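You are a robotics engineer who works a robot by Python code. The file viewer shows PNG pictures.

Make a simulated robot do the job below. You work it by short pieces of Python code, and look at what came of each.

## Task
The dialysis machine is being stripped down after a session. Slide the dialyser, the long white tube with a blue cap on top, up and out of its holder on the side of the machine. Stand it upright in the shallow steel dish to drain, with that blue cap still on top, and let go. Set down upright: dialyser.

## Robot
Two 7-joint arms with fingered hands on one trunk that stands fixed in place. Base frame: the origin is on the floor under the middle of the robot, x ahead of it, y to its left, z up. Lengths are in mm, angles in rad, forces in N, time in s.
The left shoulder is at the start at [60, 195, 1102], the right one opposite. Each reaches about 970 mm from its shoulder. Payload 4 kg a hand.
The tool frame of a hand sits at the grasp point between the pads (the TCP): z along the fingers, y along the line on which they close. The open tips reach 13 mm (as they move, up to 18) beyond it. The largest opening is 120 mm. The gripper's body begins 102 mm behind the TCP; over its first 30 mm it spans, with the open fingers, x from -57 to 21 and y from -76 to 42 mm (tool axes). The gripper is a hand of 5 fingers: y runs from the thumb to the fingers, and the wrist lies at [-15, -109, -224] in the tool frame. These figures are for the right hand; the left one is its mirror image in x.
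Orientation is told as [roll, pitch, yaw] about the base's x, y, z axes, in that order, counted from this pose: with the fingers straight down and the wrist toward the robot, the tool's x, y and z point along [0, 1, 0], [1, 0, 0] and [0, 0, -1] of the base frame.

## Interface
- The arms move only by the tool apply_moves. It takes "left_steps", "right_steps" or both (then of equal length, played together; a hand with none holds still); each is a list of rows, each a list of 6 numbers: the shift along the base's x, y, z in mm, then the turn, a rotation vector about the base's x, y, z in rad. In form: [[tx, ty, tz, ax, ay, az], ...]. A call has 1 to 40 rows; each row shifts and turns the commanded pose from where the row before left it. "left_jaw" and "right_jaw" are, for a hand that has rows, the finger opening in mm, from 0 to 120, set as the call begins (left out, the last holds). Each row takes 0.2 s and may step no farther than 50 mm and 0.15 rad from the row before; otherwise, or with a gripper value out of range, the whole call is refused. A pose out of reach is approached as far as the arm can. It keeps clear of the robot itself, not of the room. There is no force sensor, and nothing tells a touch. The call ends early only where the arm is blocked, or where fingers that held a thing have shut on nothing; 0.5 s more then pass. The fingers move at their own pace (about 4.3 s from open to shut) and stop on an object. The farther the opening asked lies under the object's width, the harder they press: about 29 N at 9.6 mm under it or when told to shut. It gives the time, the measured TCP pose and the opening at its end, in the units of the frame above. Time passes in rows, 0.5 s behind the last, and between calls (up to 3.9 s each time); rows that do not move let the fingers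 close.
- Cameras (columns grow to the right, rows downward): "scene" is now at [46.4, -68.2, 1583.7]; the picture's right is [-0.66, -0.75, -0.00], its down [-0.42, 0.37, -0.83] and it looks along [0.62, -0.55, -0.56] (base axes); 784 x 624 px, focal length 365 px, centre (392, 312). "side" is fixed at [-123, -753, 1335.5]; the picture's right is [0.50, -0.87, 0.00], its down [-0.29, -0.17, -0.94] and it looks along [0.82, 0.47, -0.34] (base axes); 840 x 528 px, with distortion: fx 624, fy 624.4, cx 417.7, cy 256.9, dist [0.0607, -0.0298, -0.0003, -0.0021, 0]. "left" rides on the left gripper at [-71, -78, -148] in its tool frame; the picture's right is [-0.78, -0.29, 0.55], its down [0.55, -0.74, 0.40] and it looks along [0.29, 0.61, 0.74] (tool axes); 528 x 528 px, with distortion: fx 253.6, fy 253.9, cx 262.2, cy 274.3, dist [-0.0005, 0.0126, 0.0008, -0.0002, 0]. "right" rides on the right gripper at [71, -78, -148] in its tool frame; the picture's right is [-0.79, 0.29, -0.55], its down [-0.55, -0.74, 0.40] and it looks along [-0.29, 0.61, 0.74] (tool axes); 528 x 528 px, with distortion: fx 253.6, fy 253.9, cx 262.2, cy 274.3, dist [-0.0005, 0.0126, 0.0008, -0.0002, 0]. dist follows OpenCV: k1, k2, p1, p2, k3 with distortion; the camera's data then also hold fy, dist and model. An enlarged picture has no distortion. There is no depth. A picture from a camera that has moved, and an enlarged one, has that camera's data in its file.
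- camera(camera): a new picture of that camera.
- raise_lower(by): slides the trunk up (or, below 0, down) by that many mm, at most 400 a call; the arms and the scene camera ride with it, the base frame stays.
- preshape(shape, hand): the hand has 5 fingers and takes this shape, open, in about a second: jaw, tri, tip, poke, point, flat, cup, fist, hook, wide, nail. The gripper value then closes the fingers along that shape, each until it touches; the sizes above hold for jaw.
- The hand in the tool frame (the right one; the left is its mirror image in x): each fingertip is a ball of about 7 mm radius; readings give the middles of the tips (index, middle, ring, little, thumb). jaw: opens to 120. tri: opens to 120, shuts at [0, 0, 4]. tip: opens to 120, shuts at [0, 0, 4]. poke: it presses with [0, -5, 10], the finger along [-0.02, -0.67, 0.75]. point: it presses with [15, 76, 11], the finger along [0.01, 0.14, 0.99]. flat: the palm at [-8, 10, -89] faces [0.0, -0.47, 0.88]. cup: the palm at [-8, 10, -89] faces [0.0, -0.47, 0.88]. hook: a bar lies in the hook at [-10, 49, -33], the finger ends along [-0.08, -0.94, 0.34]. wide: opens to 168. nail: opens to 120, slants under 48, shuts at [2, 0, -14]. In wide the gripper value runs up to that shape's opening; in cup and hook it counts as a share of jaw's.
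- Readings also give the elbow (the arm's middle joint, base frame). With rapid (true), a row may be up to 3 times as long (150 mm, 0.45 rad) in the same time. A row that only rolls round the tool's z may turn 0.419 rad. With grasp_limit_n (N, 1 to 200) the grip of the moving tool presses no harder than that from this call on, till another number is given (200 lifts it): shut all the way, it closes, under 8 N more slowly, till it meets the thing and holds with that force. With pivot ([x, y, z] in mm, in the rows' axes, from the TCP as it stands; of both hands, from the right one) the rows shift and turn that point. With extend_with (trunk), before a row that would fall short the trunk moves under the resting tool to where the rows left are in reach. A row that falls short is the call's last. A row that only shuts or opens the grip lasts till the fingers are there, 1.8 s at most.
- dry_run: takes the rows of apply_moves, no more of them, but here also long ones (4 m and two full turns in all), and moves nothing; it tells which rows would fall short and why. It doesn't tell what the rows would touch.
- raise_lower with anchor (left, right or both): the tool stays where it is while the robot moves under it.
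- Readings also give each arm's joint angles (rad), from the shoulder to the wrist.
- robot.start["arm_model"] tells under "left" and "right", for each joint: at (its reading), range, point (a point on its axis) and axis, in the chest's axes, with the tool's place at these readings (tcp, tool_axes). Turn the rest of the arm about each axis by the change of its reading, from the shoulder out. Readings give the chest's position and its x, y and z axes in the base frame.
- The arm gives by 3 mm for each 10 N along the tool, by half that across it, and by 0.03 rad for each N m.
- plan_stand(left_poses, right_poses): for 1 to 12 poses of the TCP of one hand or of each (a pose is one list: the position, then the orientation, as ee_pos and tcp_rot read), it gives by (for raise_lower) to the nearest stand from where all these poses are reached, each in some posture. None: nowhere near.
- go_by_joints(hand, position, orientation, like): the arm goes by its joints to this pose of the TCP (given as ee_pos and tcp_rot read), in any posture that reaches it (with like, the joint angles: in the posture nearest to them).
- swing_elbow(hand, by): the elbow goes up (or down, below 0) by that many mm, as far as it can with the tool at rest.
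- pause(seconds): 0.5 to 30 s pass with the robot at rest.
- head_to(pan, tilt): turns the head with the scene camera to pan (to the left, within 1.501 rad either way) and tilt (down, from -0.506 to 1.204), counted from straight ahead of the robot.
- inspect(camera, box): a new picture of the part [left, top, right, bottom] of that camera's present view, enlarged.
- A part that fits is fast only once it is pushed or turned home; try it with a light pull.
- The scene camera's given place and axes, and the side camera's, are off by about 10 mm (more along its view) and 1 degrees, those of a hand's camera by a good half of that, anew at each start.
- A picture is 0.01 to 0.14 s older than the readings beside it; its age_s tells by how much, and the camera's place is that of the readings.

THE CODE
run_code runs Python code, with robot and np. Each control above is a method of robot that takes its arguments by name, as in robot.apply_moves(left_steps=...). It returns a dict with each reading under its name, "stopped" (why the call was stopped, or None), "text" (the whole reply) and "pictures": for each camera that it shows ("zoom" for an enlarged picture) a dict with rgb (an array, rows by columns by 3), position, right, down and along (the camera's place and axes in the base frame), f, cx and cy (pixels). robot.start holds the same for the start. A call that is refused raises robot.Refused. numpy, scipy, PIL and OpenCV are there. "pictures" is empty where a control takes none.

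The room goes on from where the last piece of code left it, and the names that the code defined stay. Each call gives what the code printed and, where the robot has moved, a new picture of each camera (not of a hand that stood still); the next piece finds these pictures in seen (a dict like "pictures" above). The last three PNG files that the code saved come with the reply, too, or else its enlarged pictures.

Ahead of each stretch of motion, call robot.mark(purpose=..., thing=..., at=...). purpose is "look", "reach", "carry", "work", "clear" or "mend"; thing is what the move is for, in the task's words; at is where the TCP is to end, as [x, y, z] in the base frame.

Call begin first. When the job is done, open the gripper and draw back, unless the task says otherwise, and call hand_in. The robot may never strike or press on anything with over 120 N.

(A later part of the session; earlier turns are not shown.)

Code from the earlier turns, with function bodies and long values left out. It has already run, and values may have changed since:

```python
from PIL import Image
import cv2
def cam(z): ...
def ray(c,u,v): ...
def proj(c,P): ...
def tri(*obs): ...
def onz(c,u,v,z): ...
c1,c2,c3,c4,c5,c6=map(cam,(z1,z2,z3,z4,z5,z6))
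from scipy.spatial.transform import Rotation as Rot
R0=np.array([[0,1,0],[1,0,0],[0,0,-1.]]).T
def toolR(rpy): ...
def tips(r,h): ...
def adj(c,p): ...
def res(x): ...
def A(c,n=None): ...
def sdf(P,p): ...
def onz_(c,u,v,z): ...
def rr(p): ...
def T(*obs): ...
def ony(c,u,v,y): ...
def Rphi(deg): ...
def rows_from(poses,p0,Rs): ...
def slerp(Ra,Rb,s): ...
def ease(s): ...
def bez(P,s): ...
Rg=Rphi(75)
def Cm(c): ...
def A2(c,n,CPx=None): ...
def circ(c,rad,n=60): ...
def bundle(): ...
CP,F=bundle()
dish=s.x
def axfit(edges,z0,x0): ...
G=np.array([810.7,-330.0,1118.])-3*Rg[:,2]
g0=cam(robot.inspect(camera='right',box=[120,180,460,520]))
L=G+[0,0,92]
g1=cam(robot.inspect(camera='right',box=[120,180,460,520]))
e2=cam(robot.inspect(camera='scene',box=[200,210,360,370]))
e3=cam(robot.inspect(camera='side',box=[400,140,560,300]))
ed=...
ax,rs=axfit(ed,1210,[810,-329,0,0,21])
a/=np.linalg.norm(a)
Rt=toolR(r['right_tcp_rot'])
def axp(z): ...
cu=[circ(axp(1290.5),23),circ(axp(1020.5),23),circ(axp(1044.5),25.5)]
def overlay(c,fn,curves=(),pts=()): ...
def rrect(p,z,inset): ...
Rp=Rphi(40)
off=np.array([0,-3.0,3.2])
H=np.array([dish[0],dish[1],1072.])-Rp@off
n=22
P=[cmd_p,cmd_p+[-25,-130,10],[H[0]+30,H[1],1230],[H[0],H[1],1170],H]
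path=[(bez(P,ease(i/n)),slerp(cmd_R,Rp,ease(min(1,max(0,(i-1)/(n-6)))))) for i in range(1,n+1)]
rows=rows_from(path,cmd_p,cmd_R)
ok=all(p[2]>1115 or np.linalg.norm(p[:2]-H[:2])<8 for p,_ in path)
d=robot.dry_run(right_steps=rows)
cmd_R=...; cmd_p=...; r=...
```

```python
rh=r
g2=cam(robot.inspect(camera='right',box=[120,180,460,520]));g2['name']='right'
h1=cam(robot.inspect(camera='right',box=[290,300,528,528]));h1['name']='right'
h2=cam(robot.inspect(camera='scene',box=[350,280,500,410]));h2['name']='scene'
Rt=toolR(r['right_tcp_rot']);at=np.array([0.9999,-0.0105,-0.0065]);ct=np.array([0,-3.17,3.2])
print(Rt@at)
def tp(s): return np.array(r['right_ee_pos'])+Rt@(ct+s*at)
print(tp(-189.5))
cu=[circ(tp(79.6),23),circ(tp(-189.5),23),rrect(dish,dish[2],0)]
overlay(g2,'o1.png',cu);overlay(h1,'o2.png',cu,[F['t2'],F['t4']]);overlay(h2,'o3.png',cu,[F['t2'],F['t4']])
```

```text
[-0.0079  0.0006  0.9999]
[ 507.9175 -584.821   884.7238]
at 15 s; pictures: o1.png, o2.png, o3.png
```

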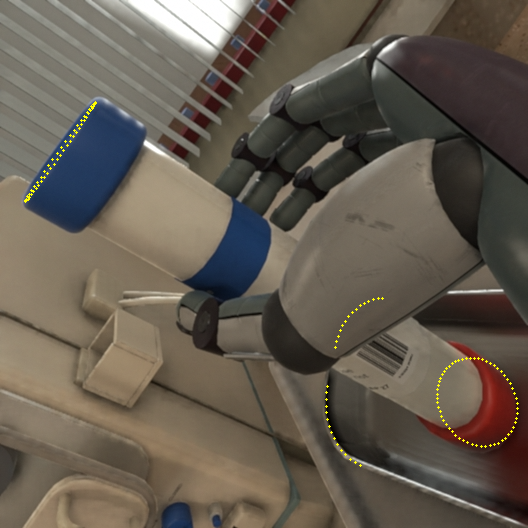

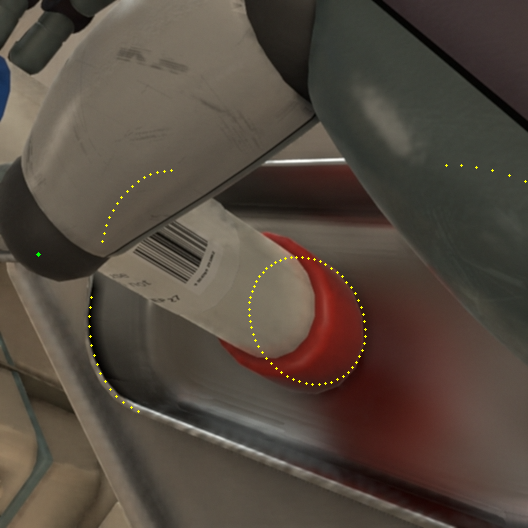

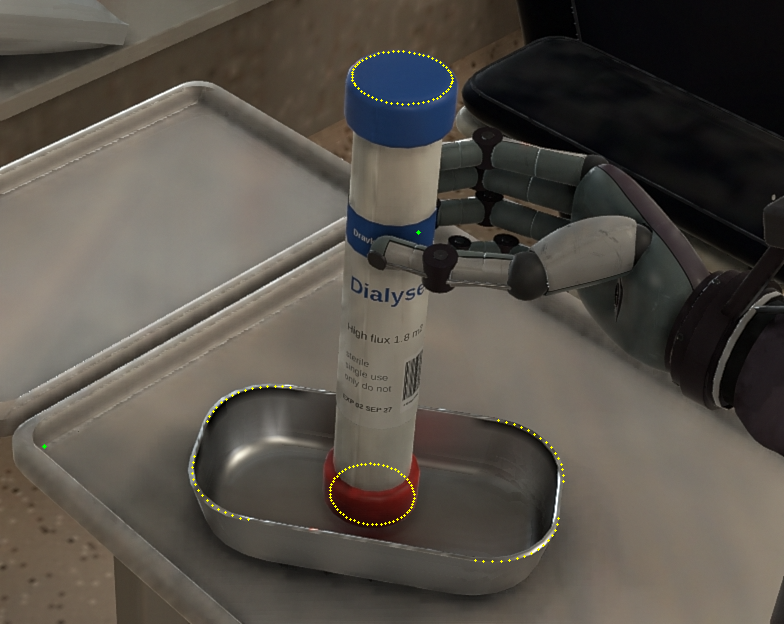

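```python
D=cmd_p+[0,0,-20];Rd=Rot.from_rotvec([0,0.006,0]).as_matrix()@cmd_R
path=[(cmd_p+(D-cmd_p)*s,slerp(cmd_R,Rd,min(1,s*1.6))) for s in (.25,.5,.7,.83,.93,1)]
robot.mark(purpose='carry',thing='dialyser',at=[float(a) for a in D])
r=robot.apply_moves(right_steps=rows_from(path,cmd_p,cmd_R));cmd_p,cmd_R=path[-1]
print(r['text'],cmd_p,Rot.from_matrix(cmd_R@R0.T).as_euler('xyz'))
g3=cam(robot.inspect(camera='right',box=[120,180,460,520]));g3['name']='right'
h3=cam(robot.inspect(camera='right',box=[290,300,528,528]));h3['name']='right'
h4=cam(robot.inspect(camera='scene',box=[350,280,500,410]));h4['name']='scene'
def blob(c,kind,box):
    im=c['rgb'].astype(float);m=(im[...,2]>im[...,0]*1.6+8) if kind=='b' else (im[...,0]>im[...,1]*2.5+10)
    M=np.zeros_like(m);M[box[1]:box[3],box[0]:box[2]]=1;y,x=np.nonzero(m&M);return round(x.mean(),2),round(y.mean(),2),len(x)
for g in (g0,g1,g2,g3): print(blob(g,'b',[10,90,160,245]))
for h in (h2,h4): print(blob(h,'b',[320,30,470,195]))
```

```text
time_s: 16.8
left_ee_pos: [489.4, -6.9, 1271.8]
left_tcp_rot: [0.001, 0.002, 0.0]
left_opening: 119.8
left_shape: jaw
left_fingertips: [[-6.3, 67.3, 4.6], [10.3, 66.5, 4.9], [27.3, 68.0, 0.0], [42.9, 69.0, -17.7], [-0.7, -67.2, 1.8]]
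left_joint angles: [-0.588, 0.126, 0.309, 1.791, -0.815, 1.164, 1.086]
left_elbow: [120.3, 261.0, 1444.0]
right_ee_pos: [505.3, -589.2, 1057.9]
right_tcp_rot: [1.575, -0.001, -0.871]
right_opening: 39.5
right_shape: jaw
right_fingertips: [[6.0, 24.3, 5.2], [-11.5, 25.3, 4.1], [-27.3, 26.2, -0.5], [-43.3, 20.5, -14.6], [1.0, -34.3, 4.1]]
right_joint angles: [1.005, 0.482, -0.215, 1.606, 1.803, 1.328, -0.867]
right_elbow: [155.6, -456.5, 1320.7]
right joints allow a turn about the tool's z of: [2.443, -2.094]
trunk travel left (down, up): [-524.0, 66.0]
chest position: [0.4, -2.4, 1102.4]
chest axes: [[1.0, 0.0, -0.0009], [0.0, 1.0, 0.0011], [0.0009, -0.0011, 1.0]]
head pan, tilt: [-0.728, 0.597] [ 506.0555 -590.6891 1052.    ] [ 1.5662  0.0039 -0.8727]
(np.float64(85.43), np.float64(166.08), 8324)
(np.float64(84.48), np.float64(167.66), 8472)
(np.float64(85.67), np.float64(166.74), 8142)
(np.float64(82.68), np.float64(165.58), 8112)
(np.float64(401.4), np.float64(98.66), 8736)
(np.float64(396.83), np.float64(128.32), 8646)
at 17 s; pictures: scene, right, side, 059_zoom.png, 060_zoom.png, 061_zoom.png
```

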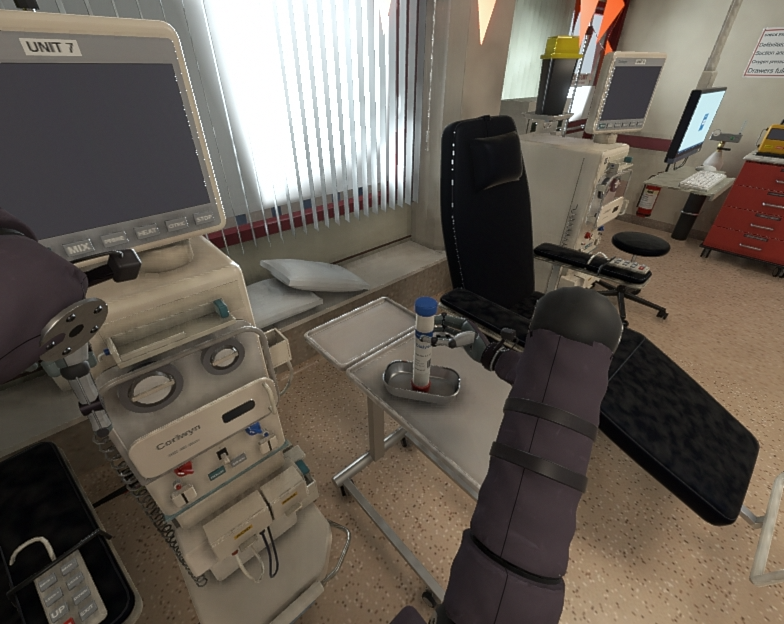

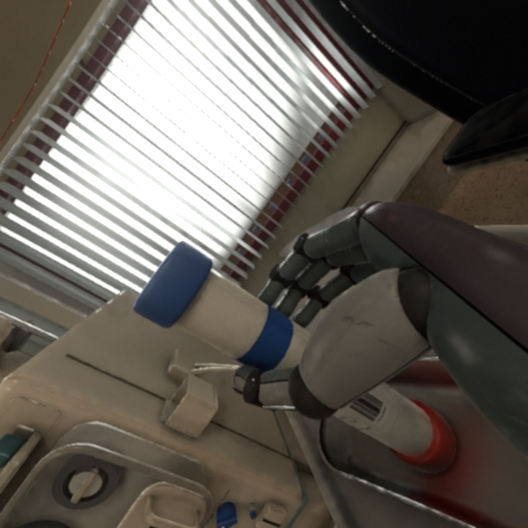

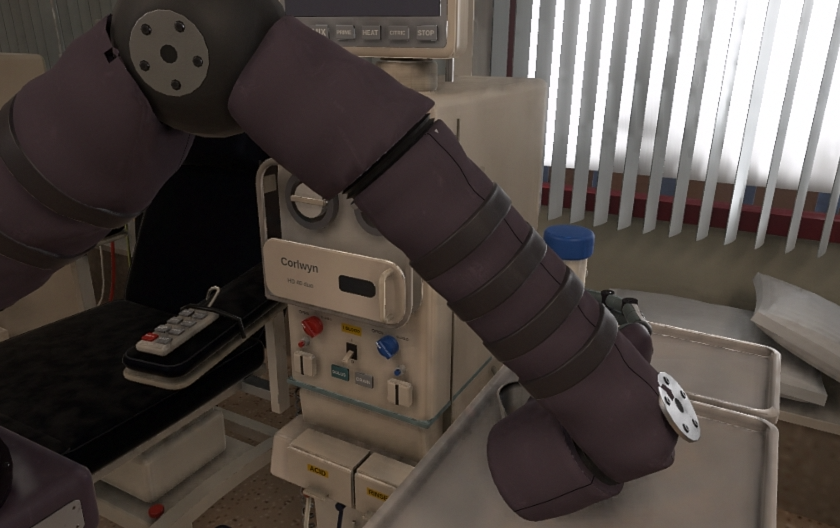

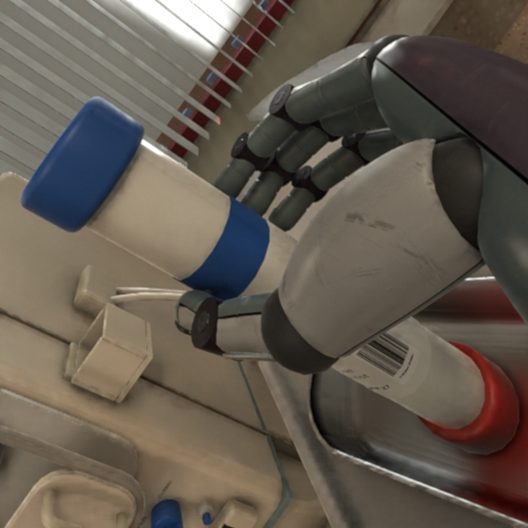

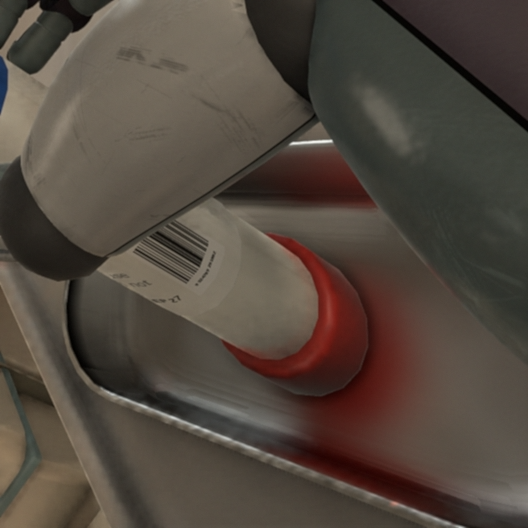

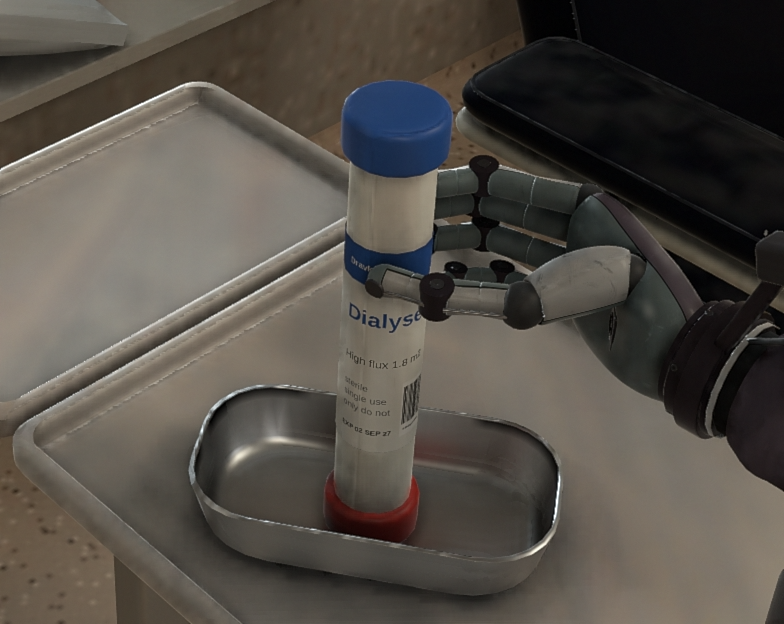

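```python
E=cmd_p-120*Rp[:,2]+[0,0,45]
robot.mark(purpose='clear',thing='dialyser',at=[float(a) for a in E])
r=robot.apply_moves(right_steps=[[0]*6],right_jaw=88)
print(r['stopped'],r['right_ee_pos'],r['right_opening'],r['right_fingertips'])
h5=cam(robot.inspect(camera='scene',box=[350,280,500,410]));print(blob(h5,'b',[320,30,470,195]))
n=9
path=[(bez([cmd_p,cmd_p-80*Rp[:,2],E],ease(i/n)),cmd_R) for i in range(1,n+1)]
rows=rows_from(path,cmd_p,cmd_R)
print(robot.dry_run(right_steps=rows)['text'])
```

```text
None [505.0, -590.0, 1053.1] 87.7 [[6.3, 50.9, 4.4], [-11.6, 51.1, 4.4], [-26.8, 50.6, 0.1], [-42.5, 54.7, -15.3], [0.4, -52.1, 4.2]]
(np.float64(395.62), np.float64(128.27), 8625)
every row is in reach
right fingertips at the last pose, as now bent (base frame): [[450.0, -703.0, 1104.0], [450.0, -703.0, 1087.0], [446.0, -706.0, 1071.0], [436.0, -718.0, 1055.0], [383.0, -625.0, 1098.0]]
at 19 s; pictures: scene, right, side, 064_zoom.png
```

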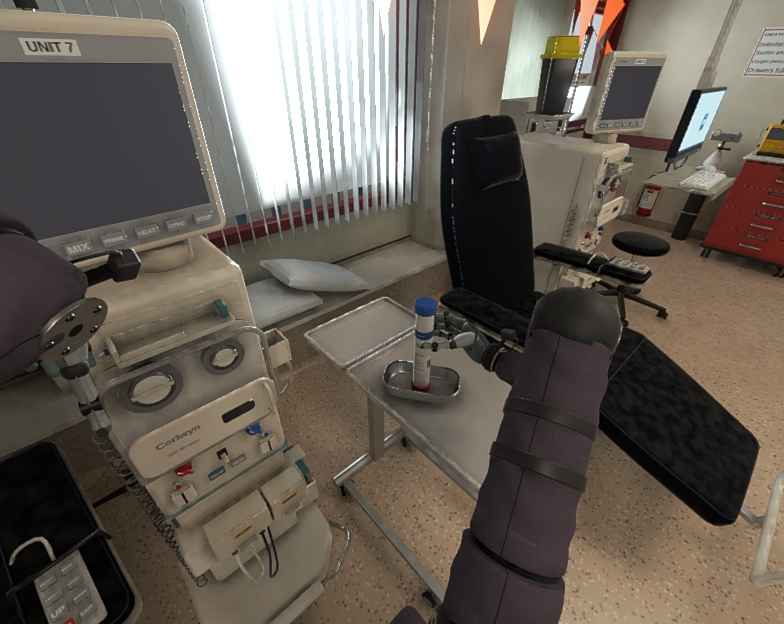

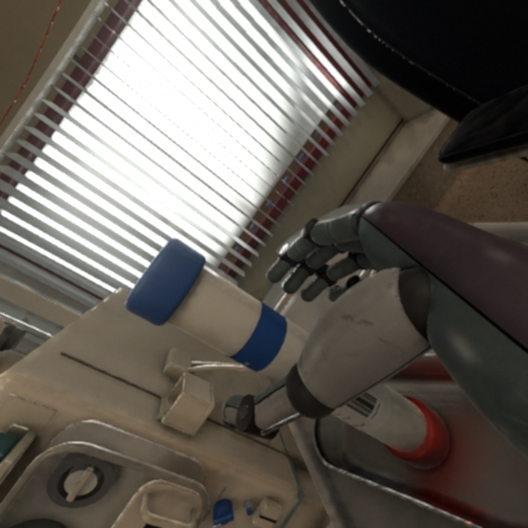

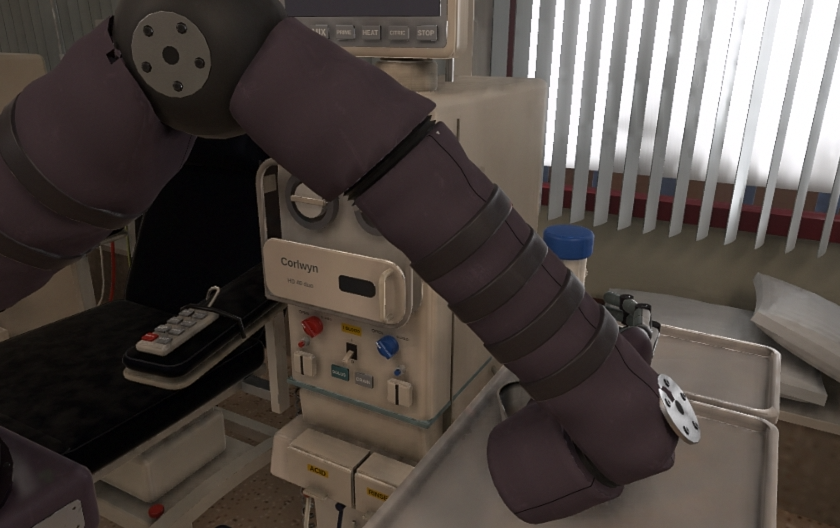

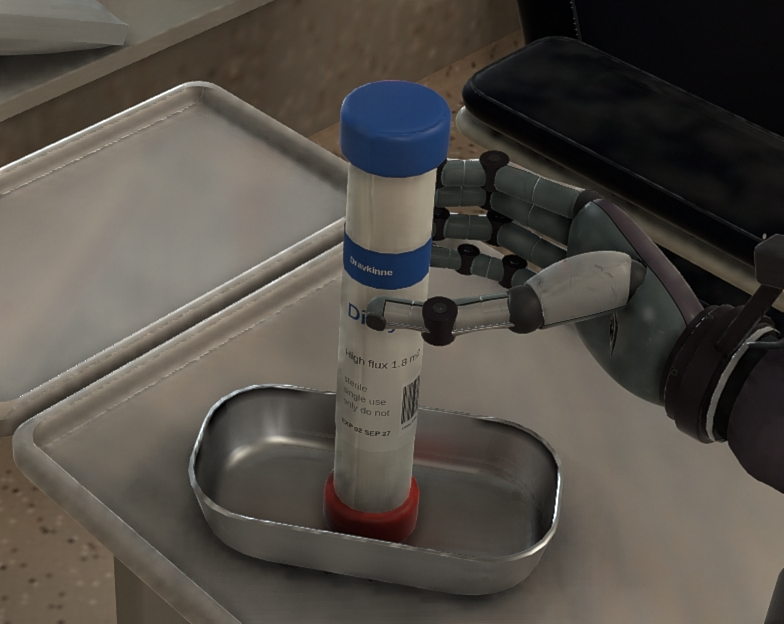

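```python
E=cmd_p-145*Rp[:,2]+[0,0,55]
n=10
path=[(bez([cmd_p,cmd_p-90*Rp[:,2],E],ease(i/n)),cmd_R) for i in range(1,n+1)]
rows=rows_from(path,cmd_p,cmd_R)
d=robot.dry_run(right_steps=rows);print(d['text'])
if 'every row is in reach' in d['text']:
    robot.mark(purpose='clear',thing='dialyser',at=[float(a) for a in E])
    r=robot.apply_moves(right_steps=rows,right_jaw=120);cmd_p,cmd_R=path[-1]
    print(r['stopped'],r['right_ee_pos'],r['right_opening'])
    h6=cam(robot.inspect(camera='scene',box=[350,280,500,410]));h6['name']='scene';print(blob(h6,'b',[320,30,470,195]))
    overlay(h6,'o1.png',[circ([507.5,-585,868.5],23),circ([507.5,-585,1138],23),rrect(dish,dish[2],0)])
```

```text
every row is in reach
right fingertips at the last pose, as now bent (base frame): [[431.0, -719.0, 1113.0], [431.0, -719.0, 1096.0], [427.0, -722.0, 1080.0], [417.0, -734.0, 1064.0], [364.0, -641.0, 1108.0]]
None [392.6, -683.0, 1107.6] 119.4
(np.float64(394.75), np.float64(128.2), 8655)
at 21 s; pictures: scene, right, side, o1.png
```

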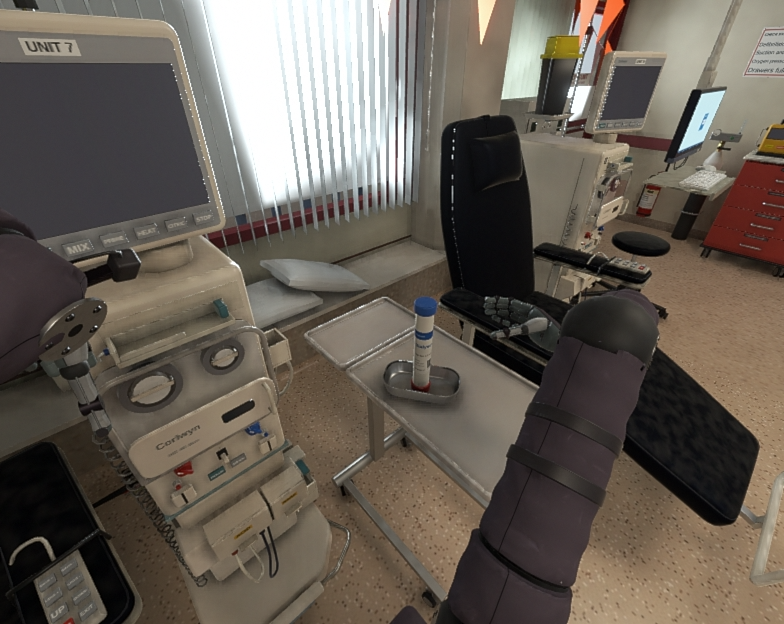

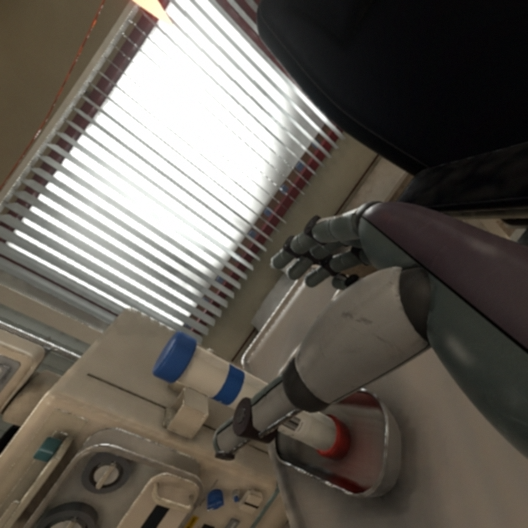

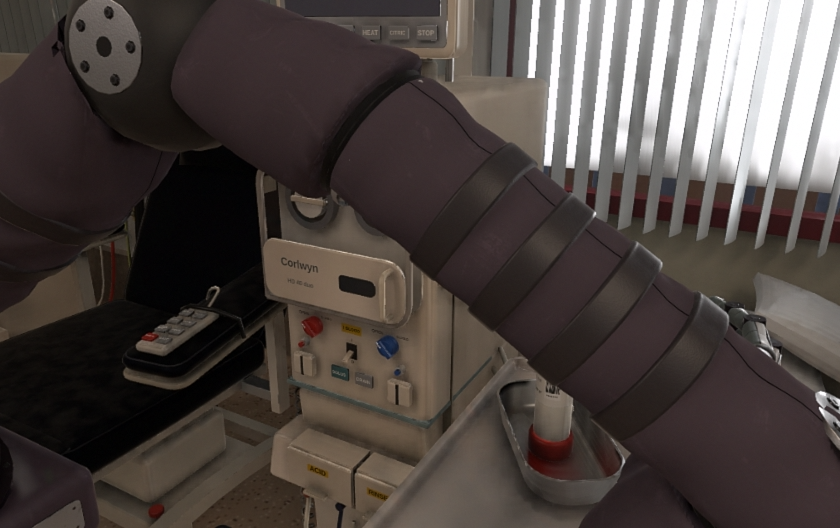

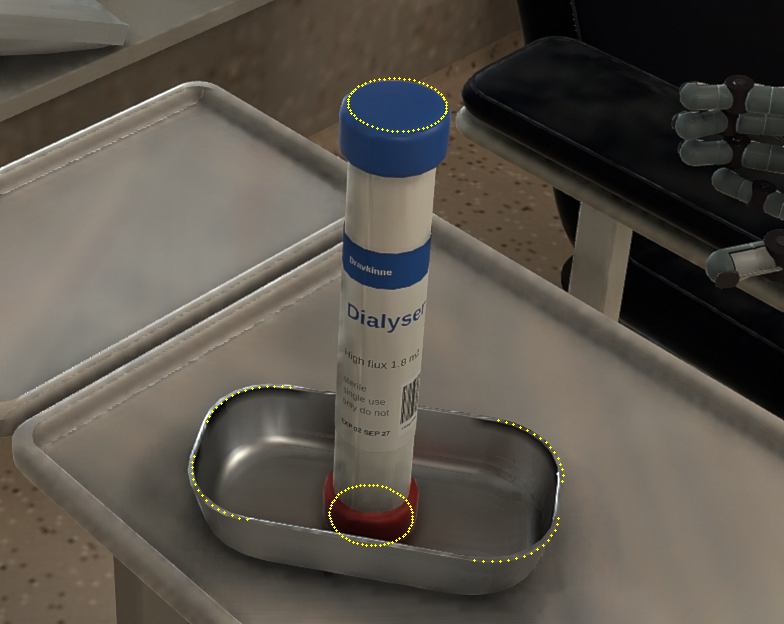

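Request:
hand_in()

```text
Handed in.
```

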